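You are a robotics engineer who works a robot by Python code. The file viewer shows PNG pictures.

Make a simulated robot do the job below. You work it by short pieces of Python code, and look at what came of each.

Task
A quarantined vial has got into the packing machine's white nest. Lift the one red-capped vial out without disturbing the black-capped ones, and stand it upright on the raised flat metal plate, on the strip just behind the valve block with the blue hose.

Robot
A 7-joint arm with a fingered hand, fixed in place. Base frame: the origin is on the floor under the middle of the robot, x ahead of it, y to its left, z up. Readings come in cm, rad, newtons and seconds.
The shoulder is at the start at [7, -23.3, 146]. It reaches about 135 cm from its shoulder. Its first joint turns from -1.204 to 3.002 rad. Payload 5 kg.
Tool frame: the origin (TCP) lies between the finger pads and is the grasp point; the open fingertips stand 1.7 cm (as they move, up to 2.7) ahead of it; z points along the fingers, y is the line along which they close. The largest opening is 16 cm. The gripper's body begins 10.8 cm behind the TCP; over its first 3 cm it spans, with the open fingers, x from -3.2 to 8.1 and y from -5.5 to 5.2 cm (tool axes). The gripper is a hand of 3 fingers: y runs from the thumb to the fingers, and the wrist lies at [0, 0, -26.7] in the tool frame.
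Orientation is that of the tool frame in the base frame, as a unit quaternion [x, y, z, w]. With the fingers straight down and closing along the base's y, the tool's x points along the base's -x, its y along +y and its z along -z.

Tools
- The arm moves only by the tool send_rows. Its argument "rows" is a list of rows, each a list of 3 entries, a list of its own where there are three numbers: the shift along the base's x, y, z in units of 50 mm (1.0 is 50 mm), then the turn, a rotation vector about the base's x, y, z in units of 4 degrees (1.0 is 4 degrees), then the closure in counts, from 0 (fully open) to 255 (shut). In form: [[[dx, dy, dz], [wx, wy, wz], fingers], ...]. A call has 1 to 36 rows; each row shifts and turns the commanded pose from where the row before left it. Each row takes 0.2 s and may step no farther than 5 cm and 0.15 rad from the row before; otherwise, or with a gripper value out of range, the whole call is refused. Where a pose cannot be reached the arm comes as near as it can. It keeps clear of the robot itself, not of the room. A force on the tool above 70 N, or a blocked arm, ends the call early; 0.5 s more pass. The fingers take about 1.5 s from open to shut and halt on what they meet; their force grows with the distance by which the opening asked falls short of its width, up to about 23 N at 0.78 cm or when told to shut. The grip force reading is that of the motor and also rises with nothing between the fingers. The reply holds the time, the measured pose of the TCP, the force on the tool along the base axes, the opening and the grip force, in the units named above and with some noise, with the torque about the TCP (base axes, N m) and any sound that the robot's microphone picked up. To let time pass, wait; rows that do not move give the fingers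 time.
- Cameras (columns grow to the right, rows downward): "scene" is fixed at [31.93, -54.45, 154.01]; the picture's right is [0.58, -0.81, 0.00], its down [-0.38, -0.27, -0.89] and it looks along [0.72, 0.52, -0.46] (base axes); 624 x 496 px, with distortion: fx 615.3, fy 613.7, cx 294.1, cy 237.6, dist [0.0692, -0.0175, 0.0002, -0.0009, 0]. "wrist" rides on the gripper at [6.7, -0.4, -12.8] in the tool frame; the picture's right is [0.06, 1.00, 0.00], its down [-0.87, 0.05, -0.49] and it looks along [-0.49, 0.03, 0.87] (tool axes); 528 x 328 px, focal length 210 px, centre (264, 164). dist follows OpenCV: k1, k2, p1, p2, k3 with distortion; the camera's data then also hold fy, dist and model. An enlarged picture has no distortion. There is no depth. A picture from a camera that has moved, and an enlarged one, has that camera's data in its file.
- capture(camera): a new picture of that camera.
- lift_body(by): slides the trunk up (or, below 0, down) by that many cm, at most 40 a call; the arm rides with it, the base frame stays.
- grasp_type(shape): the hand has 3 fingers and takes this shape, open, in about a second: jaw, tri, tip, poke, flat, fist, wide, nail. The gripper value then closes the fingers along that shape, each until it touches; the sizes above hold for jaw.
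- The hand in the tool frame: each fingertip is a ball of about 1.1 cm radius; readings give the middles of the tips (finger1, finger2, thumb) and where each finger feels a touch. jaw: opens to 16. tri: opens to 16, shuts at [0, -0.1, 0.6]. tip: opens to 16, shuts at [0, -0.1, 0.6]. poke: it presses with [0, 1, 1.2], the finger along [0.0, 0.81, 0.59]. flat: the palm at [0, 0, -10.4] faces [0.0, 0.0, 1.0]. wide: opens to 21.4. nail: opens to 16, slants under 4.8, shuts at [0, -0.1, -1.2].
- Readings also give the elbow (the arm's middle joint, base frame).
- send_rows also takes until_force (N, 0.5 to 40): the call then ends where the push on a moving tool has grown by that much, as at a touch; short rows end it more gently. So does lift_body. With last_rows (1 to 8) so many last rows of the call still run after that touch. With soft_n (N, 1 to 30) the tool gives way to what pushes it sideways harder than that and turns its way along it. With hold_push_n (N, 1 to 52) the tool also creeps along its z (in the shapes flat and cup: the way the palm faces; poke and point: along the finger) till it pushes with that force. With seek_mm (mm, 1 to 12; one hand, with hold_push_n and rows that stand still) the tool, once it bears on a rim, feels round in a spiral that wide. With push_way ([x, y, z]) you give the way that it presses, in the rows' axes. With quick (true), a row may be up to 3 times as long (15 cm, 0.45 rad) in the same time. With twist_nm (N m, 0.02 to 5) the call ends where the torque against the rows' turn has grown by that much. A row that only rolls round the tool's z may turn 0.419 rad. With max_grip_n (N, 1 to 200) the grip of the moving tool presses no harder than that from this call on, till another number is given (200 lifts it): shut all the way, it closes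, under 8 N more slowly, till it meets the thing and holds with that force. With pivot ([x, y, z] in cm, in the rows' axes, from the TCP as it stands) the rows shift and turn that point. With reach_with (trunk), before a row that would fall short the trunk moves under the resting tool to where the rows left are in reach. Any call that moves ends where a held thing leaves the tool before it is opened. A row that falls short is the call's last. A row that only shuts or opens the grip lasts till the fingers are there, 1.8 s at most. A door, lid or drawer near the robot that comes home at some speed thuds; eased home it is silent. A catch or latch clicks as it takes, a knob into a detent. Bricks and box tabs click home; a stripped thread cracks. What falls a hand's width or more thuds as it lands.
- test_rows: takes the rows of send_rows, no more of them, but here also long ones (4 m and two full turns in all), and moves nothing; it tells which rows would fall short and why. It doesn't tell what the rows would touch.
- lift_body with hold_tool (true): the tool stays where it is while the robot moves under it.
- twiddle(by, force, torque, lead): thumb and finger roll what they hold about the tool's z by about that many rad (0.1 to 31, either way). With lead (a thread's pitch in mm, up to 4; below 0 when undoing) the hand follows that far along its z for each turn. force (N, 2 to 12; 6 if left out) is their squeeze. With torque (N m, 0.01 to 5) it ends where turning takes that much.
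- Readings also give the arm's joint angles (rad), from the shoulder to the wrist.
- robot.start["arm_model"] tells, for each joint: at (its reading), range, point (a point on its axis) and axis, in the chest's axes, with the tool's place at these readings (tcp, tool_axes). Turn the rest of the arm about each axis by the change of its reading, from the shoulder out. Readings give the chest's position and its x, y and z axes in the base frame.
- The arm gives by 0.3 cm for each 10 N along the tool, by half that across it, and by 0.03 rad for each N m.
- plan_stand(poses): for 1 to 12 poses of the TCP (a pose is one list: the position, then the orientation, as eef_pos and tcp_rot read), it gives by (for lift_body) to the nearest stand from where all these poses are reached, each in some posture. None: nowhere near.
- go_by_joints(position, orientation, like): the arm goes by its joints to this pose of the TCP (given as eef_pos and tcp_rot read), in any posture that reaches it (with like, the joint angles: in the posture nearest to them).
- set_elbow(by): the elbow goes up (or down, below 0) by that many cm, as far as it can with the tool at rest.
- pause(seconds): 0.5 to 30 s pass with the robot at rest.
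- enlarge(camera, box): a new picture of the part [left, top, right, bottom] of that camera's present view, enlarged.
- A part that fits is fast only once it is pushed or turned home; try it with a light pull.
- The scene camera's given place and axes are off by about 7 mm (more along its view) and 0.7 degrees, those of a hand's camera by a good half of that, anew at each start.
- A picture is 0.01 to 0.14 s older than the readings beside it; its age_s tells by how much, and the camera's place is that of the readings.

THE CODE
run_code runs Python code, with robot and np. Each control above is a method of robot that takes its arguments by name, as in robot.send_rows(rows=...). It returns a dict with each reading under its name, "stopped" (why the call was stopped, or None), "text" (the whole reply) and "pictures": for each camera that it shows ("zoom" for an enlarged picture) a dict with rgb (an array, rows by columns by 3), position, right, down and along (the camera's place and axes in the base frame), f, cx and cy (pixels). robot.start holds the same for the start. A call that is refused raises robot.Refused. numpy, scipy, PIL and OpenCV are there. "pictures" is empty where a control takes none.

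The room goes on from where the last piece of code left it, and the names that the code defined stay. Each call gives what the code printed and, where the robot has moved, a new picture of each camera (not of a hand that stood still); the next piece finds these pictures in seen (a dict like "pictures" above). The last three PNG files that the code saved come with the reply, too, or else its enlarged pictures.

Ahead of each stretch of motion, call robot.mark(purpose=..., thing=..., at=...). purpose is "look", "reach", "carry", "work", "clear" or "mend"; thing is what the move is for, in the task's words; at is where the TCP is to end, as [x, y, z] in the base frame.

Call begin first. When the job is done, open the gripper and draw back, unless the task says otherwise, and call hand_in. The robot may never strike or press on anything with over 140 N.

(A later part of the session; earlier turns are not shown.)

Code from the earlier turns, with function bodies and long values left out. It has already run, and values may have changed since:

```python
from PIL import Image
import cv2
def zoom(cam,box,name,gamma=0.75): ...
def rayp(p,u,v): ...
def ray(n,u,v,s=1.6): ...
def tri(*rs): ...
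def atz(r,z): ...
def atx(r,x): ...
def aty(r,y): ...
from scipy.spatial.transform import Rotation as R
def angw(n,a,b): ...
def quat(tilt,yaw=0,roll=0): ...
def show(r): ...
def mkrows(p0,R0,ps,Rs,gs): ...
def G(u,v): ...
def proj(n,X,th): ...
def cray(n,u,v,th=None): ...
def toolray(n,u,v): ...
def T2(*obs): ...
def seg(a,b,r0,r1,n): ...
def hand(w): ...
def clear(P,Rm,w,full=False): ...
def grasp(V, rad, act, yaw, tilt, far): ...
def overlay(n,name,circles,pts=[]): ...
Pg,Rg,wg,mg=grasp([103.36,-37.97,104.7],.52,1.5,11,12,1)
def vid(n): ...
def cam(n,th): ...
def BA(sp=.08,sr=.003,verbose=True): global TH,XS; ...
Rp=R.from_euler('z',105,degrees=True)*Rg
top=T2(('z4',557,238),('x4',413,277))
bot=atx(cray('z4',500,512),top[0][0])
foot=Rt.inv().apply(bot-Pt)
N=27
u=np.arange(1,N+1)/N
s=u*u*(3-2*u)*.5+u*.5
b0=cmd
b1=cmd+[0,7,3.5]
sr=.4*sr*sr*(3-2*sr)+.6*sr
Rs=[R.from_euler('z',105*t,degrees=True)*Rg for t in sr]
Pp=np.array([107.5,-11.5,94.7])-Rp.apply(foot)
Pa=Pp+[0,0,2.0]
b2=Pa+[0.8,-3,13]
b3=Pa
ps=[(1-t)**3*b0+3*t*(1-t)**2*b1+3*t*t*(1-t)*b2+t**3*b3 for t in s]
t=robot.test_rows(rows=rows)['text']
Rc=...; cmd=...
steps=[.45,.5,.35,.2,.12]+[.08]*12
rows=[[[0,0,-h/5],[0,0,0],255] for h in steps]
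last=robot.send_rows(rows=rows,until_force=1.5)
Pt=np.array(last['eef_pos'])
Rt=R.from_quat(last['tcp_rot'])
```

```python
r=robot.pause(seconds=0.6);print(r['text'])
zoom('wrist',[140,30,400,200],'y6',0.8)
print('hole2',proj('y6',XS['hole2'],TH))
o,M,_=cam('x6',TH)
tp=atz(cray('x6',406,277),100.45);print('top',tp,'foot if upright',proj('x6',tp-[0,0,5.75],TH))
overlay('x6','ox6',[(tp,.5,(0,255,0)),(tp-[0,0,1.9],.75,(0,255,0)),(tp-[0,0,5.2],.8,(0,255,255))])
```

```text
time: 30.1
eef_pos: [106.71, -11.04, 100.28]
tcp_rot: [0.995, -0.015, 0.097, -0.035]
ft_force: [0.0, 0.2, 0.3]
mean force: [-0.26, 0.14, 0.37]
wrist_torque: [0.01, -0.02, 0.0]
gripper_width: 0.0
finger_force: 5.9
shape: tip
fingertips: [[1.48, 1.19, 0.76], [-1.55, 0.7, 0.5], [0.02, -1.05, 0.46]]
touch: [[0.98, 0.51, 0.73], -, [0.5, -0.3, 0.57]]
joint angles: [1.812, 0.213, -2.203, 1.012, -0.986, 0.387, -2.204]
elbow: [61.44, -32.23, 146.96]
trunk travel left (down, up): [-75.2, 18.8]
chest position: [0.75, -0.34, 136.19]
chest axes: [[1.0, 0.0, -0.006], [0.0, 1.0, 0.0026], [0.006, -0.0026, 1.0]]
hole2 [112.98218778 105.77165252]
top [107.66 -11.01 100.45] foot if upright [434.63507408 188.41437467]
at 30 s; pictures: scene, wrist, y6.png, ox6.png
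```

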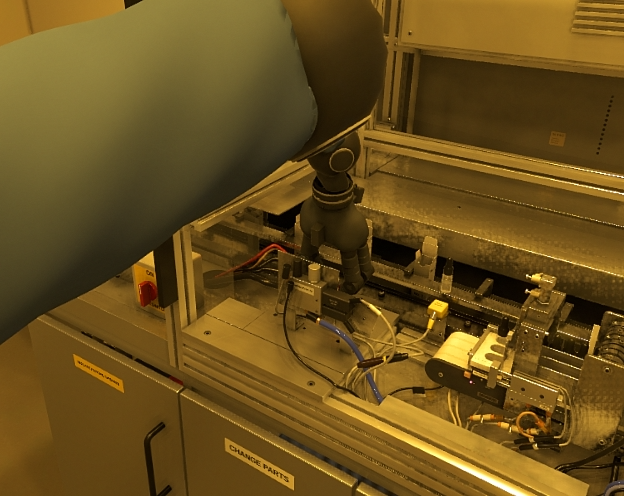

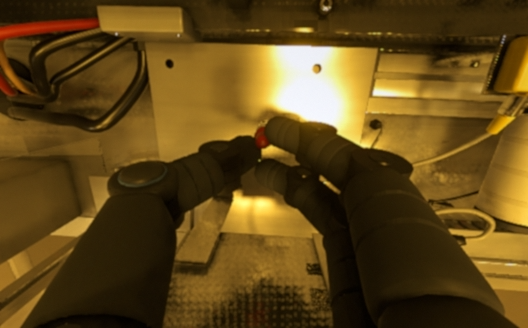

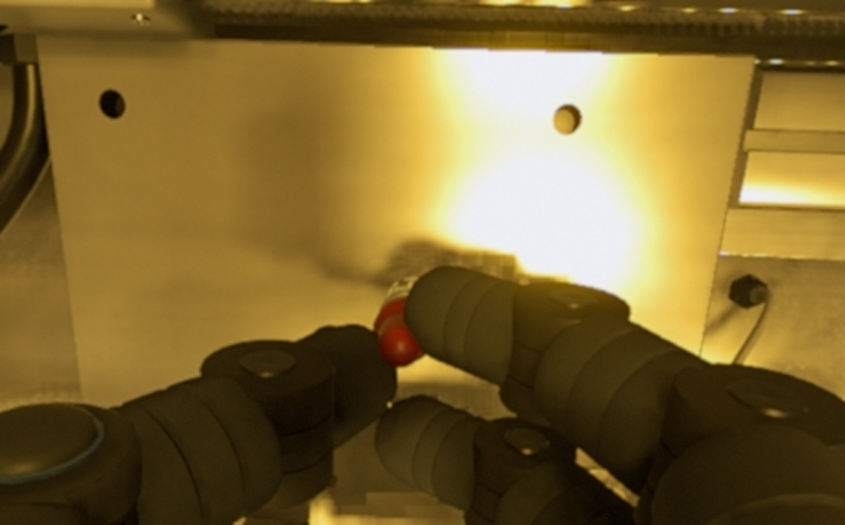

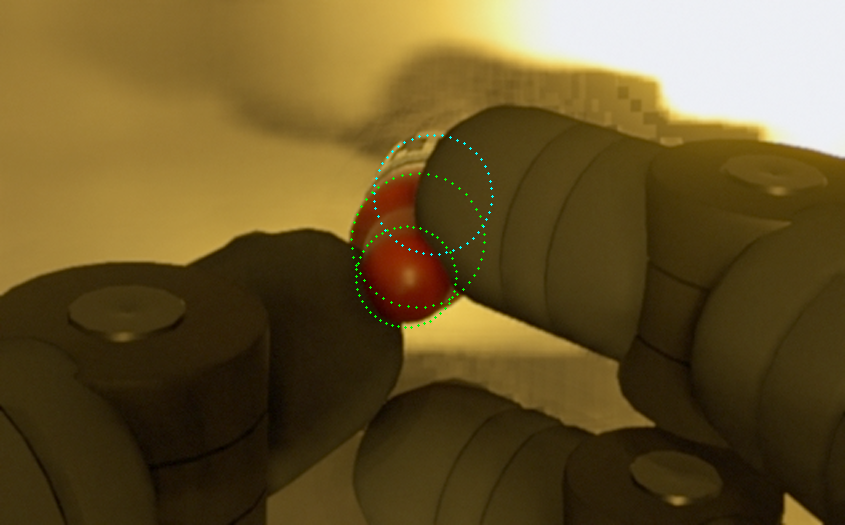

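```python
c0=np.array([106.78,-11.15,100.28]);Pe=np.array([96.5,-19,121.])
robot.mark(purpose='clear',thing='red-capped vial',at=Pe.tolist())
Z0=[[0,0,0],[0,0,0]]
rows=[Z0+[g] for g in(240,226,212,212)]
offs=[[0,0,.5],[0,0,1.4],[.1,0,2.7],[.2,0,4.3],[.2,-.1,6.2],[.1,-.3,8.3],[-.2,-.7,10.5],[-.9,-1.4,12.7],[-2,-2.3,14.8],[-3.5,-3.4,16.7],[-5.3,-4.6,18.2],[-7.2,-5.8,19.4],[-8.8,-6.9,20.2],[-9.8,-7.5,20.6],list(Pe-c0)]
ps=[c0+o for o in offs];gs=[212]*5+[200,180,150,120,90,60,30,0,0,0]
print([round(float(clear(p,Rc,min(8,(255-g)/16))),1) for p,g in zip(ps,gs)])
rows+=mkrows(c0,Rc,ps,[Rc]*len(ps),gs)
t=robot.test_rows(rows=rows)['text'];print(t)
if t.startswith('every'):
    last=robot.send_rows(rows=rows);print(last['text'])
    zoom('wrist',[130,0,330,130],'e1',0.8)
    zoom('scene',[420,240,600,400],'e2',0.7)
```

```text
[1.8, 2.0, 2.3, 2.8, 3.3, 3.6, 4.0, 4.2, 4.8, 5.7, 6.9, 8.2, 9.2, 9.9, 10.1]
every row is in reach
fingertips at the last pose, as now bent (base frame): [[98.0, -20.2, 120.5], [95.1, -19.6, 120.1], [96.6, -17.9, 120.5]]
time: 35.6
eef_pos: [98.18, -17.31, 117.7]
tcp_rot: [0.995, -0.014, 0.09, -0.029]
ft_force: [1.0, -2.5, -9.4]
wrist_torque: [0.39, 0.07, 0.05]
gripper_width: 14.33
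finger_force: 0.1
shape: tip
fingertips: [[1.5, 8.8, 0.58], [-1.52, 8.67, 0.63], [-0.01, -8.71, 0.5]]
joint angles: [2.084, 0.408, -2.149, 1.358, -1.145, 0.408, -2.157]
elbow: [54.28, -42.94, 159.87]
joints allow a turn about the tool's z of: [5.236, -1.047]
the forearm leant on something, up to 89 N
trunk travel left (down, up): [-75.1, 18.9]
chest position: [1.61, -0.56, 135.96]
chest axes: [[0.9999, -0.0008, -0.0125], [0.0009, 1.0, 0.0036], [0.0125, -0.0036, 0.9999]]
hardest press of base, trunk or arm so far: 82 N
stops so far: 1
stopped in row 18: the arm was blocked; the commanded pose is now the measured one
at 36 s; hardest press of base, trunk or arm so far: 82 N; pictures: scene, wrist, e1.png, e2.png
```

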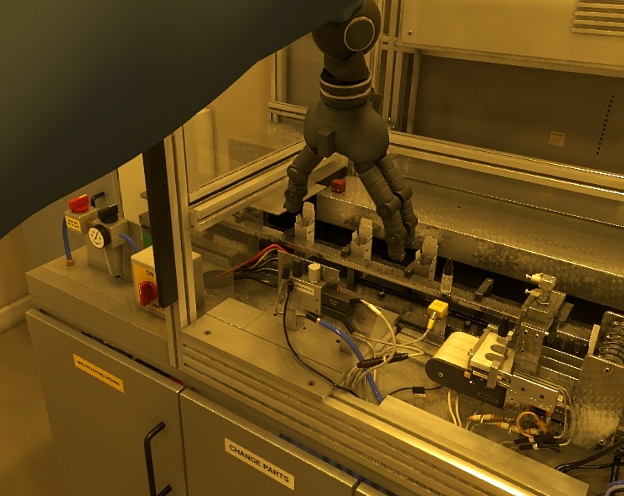

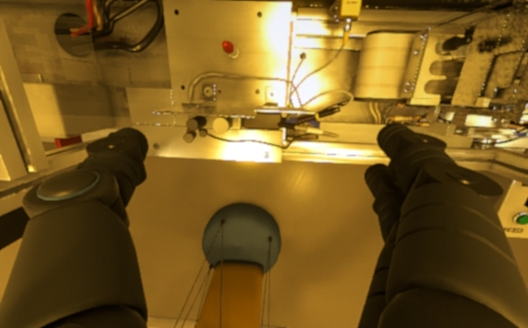

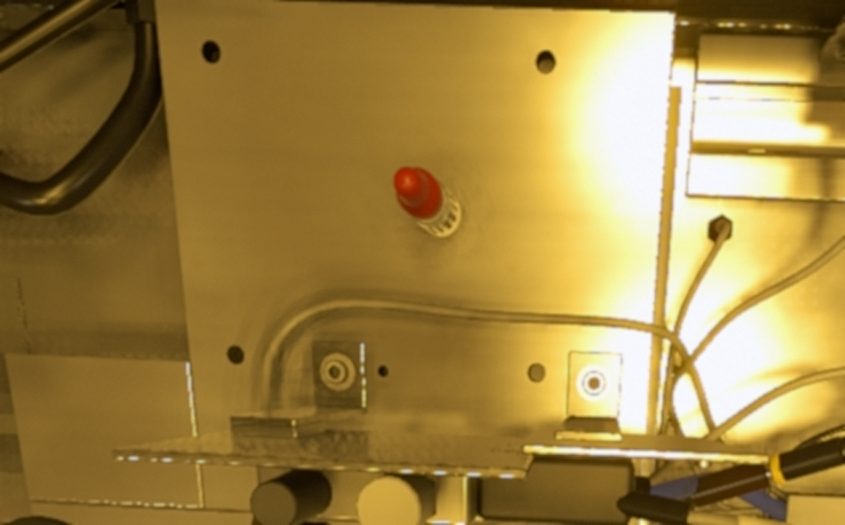

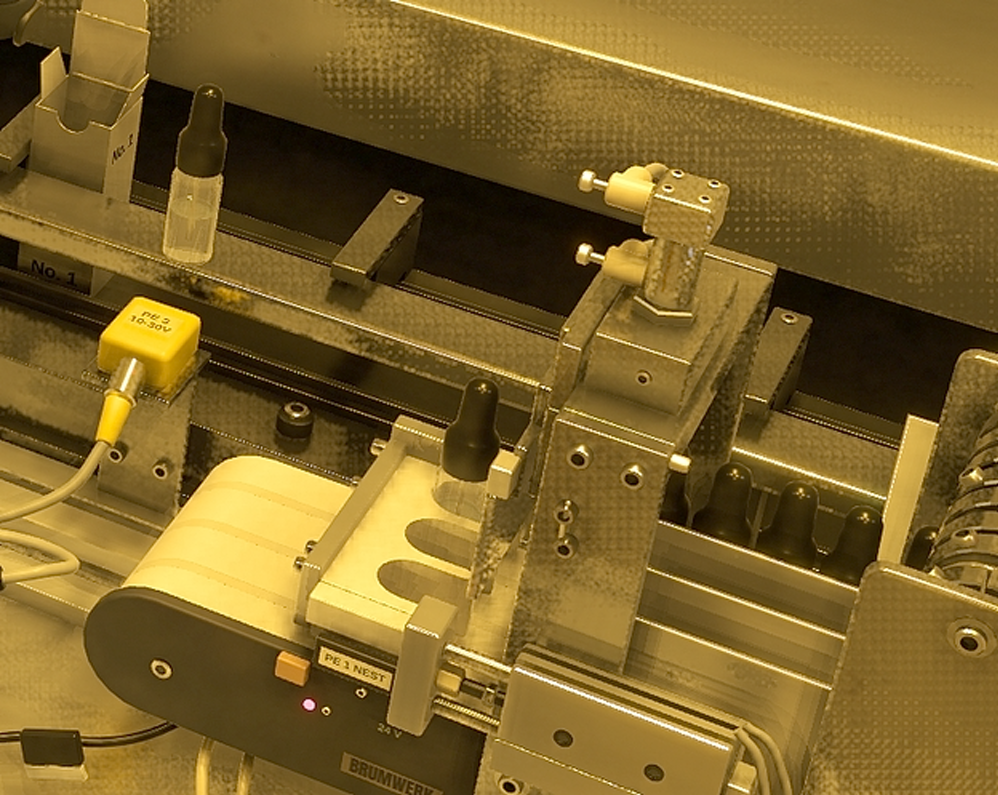

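```python
P=np.array(last['eef_pos']);Rn=R.from_quat(last['tcp_rot'])
offs=[[.4,.2,-1.0],[.9,.5,-2.2],[1.3,.7,-3.2],[1.5,.8,-3.7],[1.5,.8,-3.7],[1.5,.8,-3.7]]
ps=[P+o for o in offs]
robot.mark(purpose='mend',thing='forearm, off what it leant on',at=ps[-1].round(1).tolist())
last=robot.send_rows(rows=mkrows(P,Rn,ps,[Rn]*6,[0]*6));print(last['text'])
zoom('wrist',[130,0,330,130],'e3',0.8)
```

```text
time: 37.1
eef_pos: [99.59, -16.34, 114.08]
tcp_rot: [0.995, -0.012, 0.09, -0.03]
ft_force: [0.6, -0.8, -0.6]
mean force: [0.1, 0.23, -0.37]
wrist_torque: [-0.01, 0.0, 0.0]
gripper_width: 16.01
finger_force: 0.1
shape: tip
fingertips: [[1.47, 9.08, 0.59], [-1.48, 9.17, 0.6], [0.0, -9.17, 0.49]]
joint angles: [2.018, 0.372, -2.159, 1.288, -1.114, 0.398, -2.175]
elbow: [56.19, -41.01, 157.23]
joints allow a turn about the tool's z of: [5.236, -1.047]
the forearm leant on something, up to 70 N
trunk travel left (down, up): [-75.1, 18.9]
chest position: [0.66, -0.42, 136.14]
chest axes: [[1.0, 0.0, -0.0056], [0.0, 1.0, 0.0031], [0.0056, -0.0031, 1.0]]
hardest press of base, trunk or arm so far: 82 N
stops so far: 1
at 37 s; hardest press of base, trunk or arm so far: 82 N; pictures: scene, wrist, e3.png
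```

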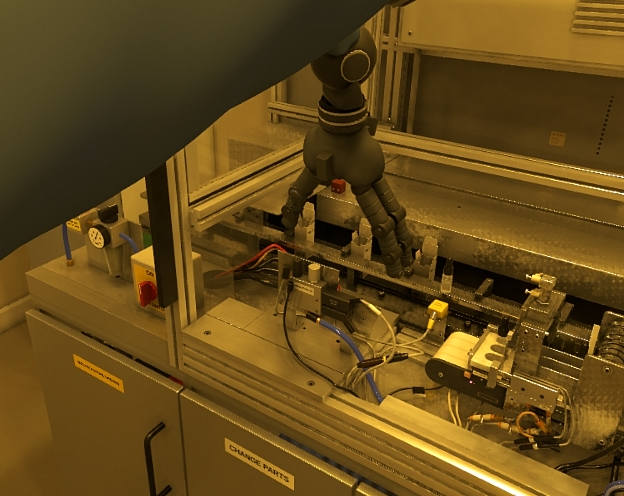

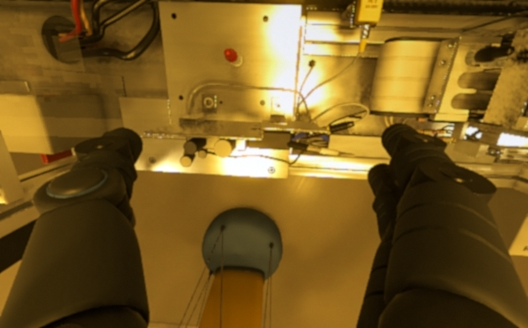

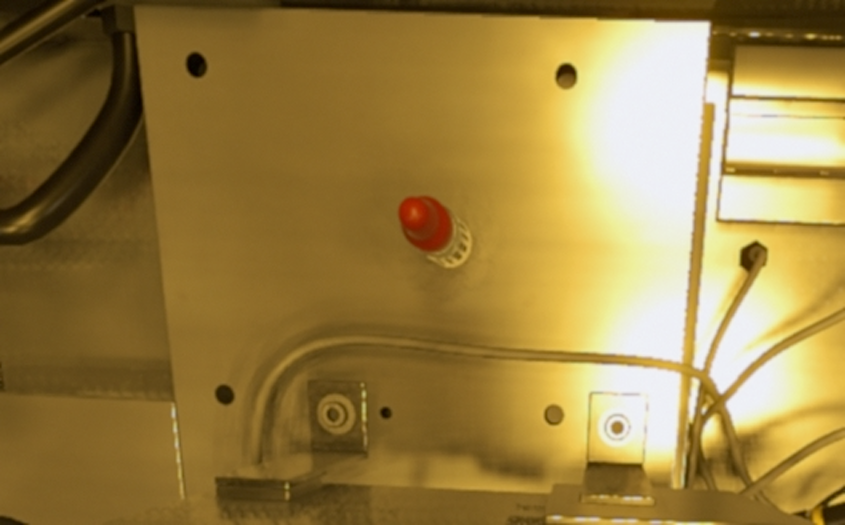

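```python
r=robot.pause(seconds=1.0);print(r['text'])
print('top',atz(cray('e3',414,212),100.7),'foot',atz(cray('e3',450,246),94.7))
zoom('scene',[420,240,600,400],'e4',0.7)
print('black in nest, expected px',proj('e4',XS['black'],TH))
a=robot.start['pictures']['scene']['rgb'];b=robot.capture(camera='scene')['pictures']['scene']['rgb']
Image.fromarray(cv2.resize(np.hstack([a[170:496,250:624],b[170:496,250:624]]),None,fx=2,fy=2,interpolation=cv2.INTER_CUBIC)).save('cmp.png')
```

```text
time: 38.1
eef_pos: [99.57, -16.35, 114.11]
tcp_rot: [0.995, -0.013, 0.09, -0.03]
ft_force: [-0.9, -0.3, -0.3]
mean force: [-0.04, -0.09, 0.09]
wrist_torque: [0.01, 0.0, -0.02]
gripper_width: 16.01
finger_force: 0.0
shape: tip
fingertips: [[1.47, 9.08, 0.59], [-1.48, 9.17, 0.6], [0.0, -9.17, 0.49]]
joint angles: [2.018, 0.372, -2.159, 1.288, -1.114, 0.398, -2.175]
elbow: [56.19, -41.01, 157.23]
trunk travel left (down, up): [-75.1, 18.9]
chest position: [0.66, -0.43, 136.14]
chest axes: [[1.0, 0.0, -0.0056], [0.0, 1.0, 0.0031], [0.0056, -0.0031, 1.0]]
hardest press of base, trunk or arm so far: 82 N
stops so far: 1
top [108.01 -11.06 100.7 ] foot [107.86 -11.05  94.7 ]
black in nest, expected px [481.36580021 394.27436673]
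at 38 s; hardest press of base, trunk or arm so far: 82 N; pictures: scene, wrist, e4.png, cmp.png
```

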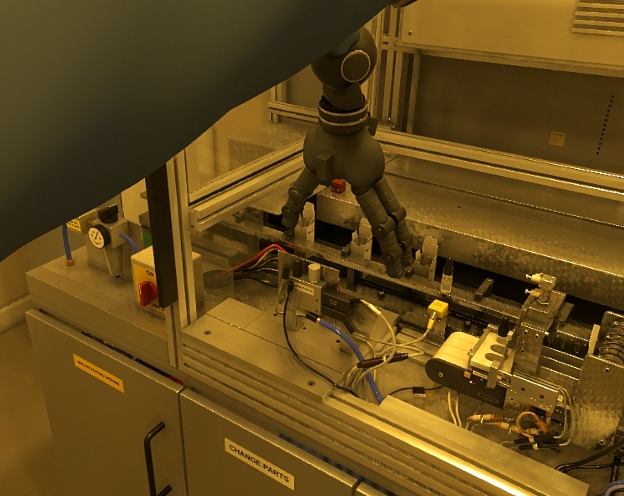

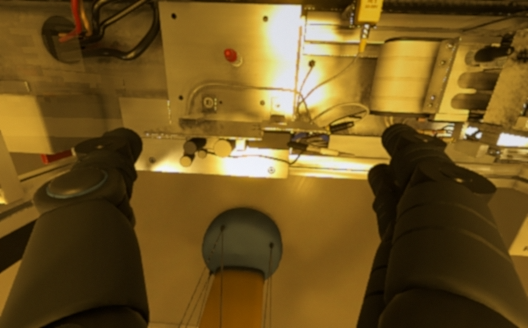

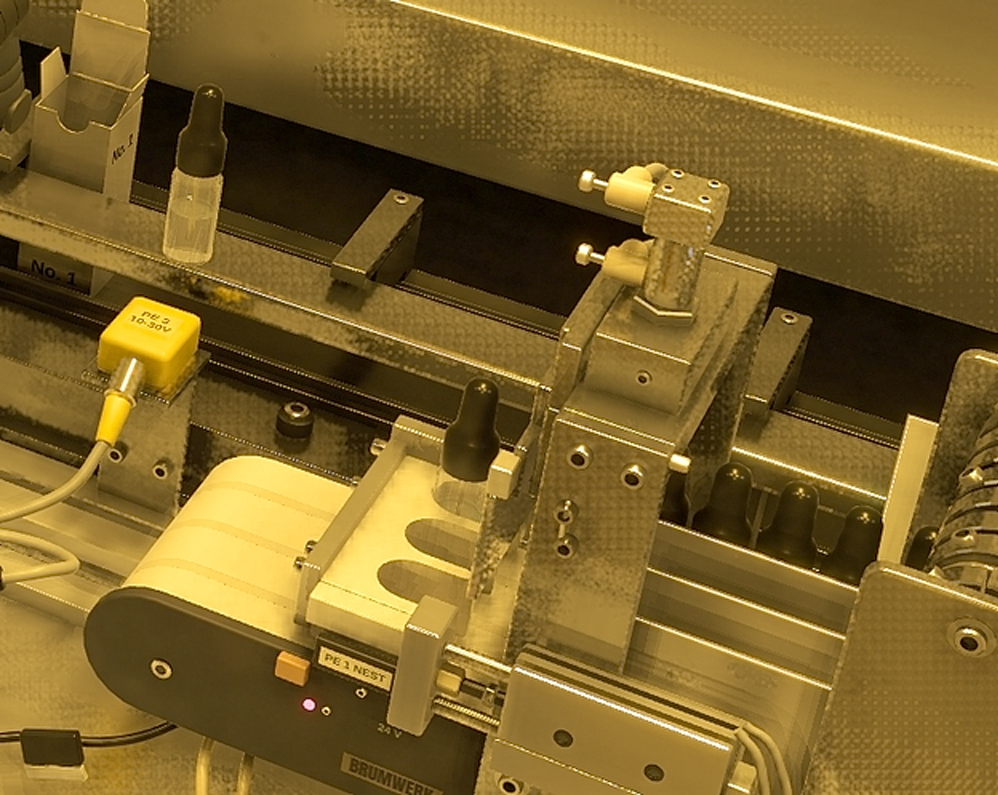

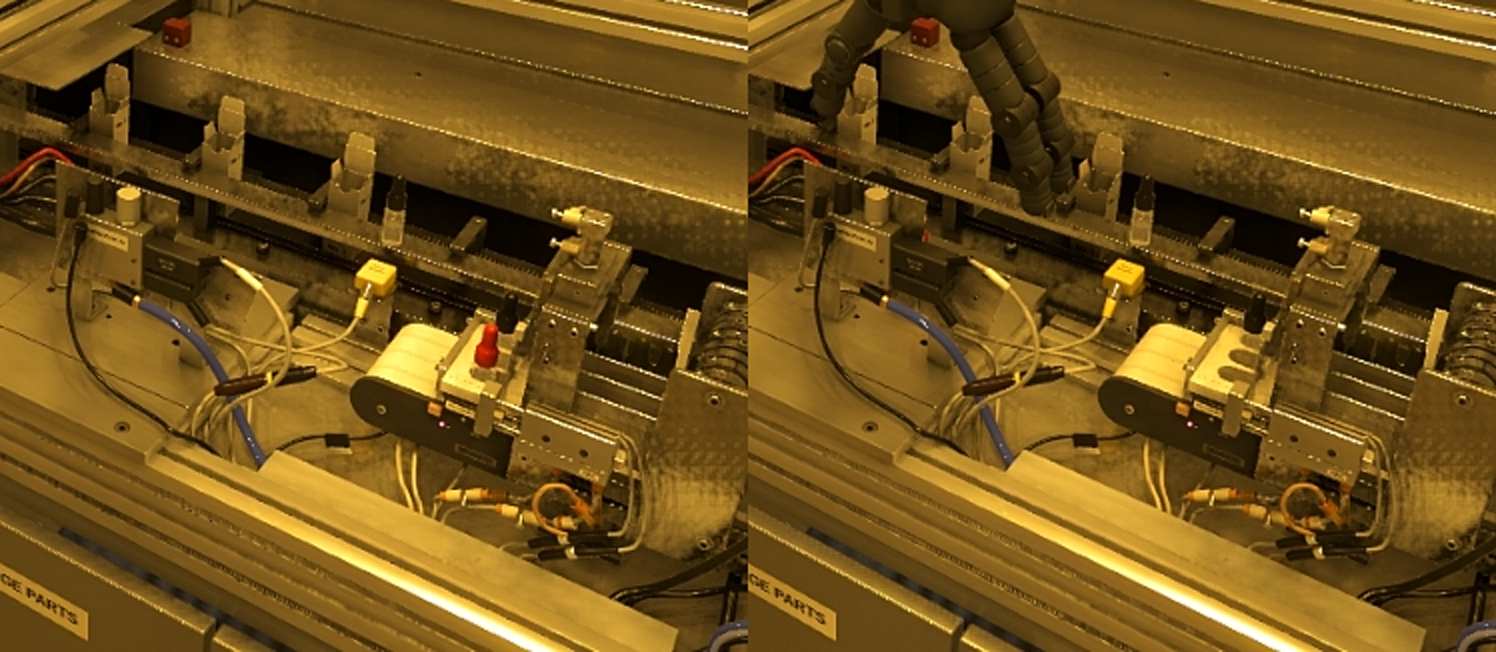

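Request:
hand_in()

```text
Handed in.
```

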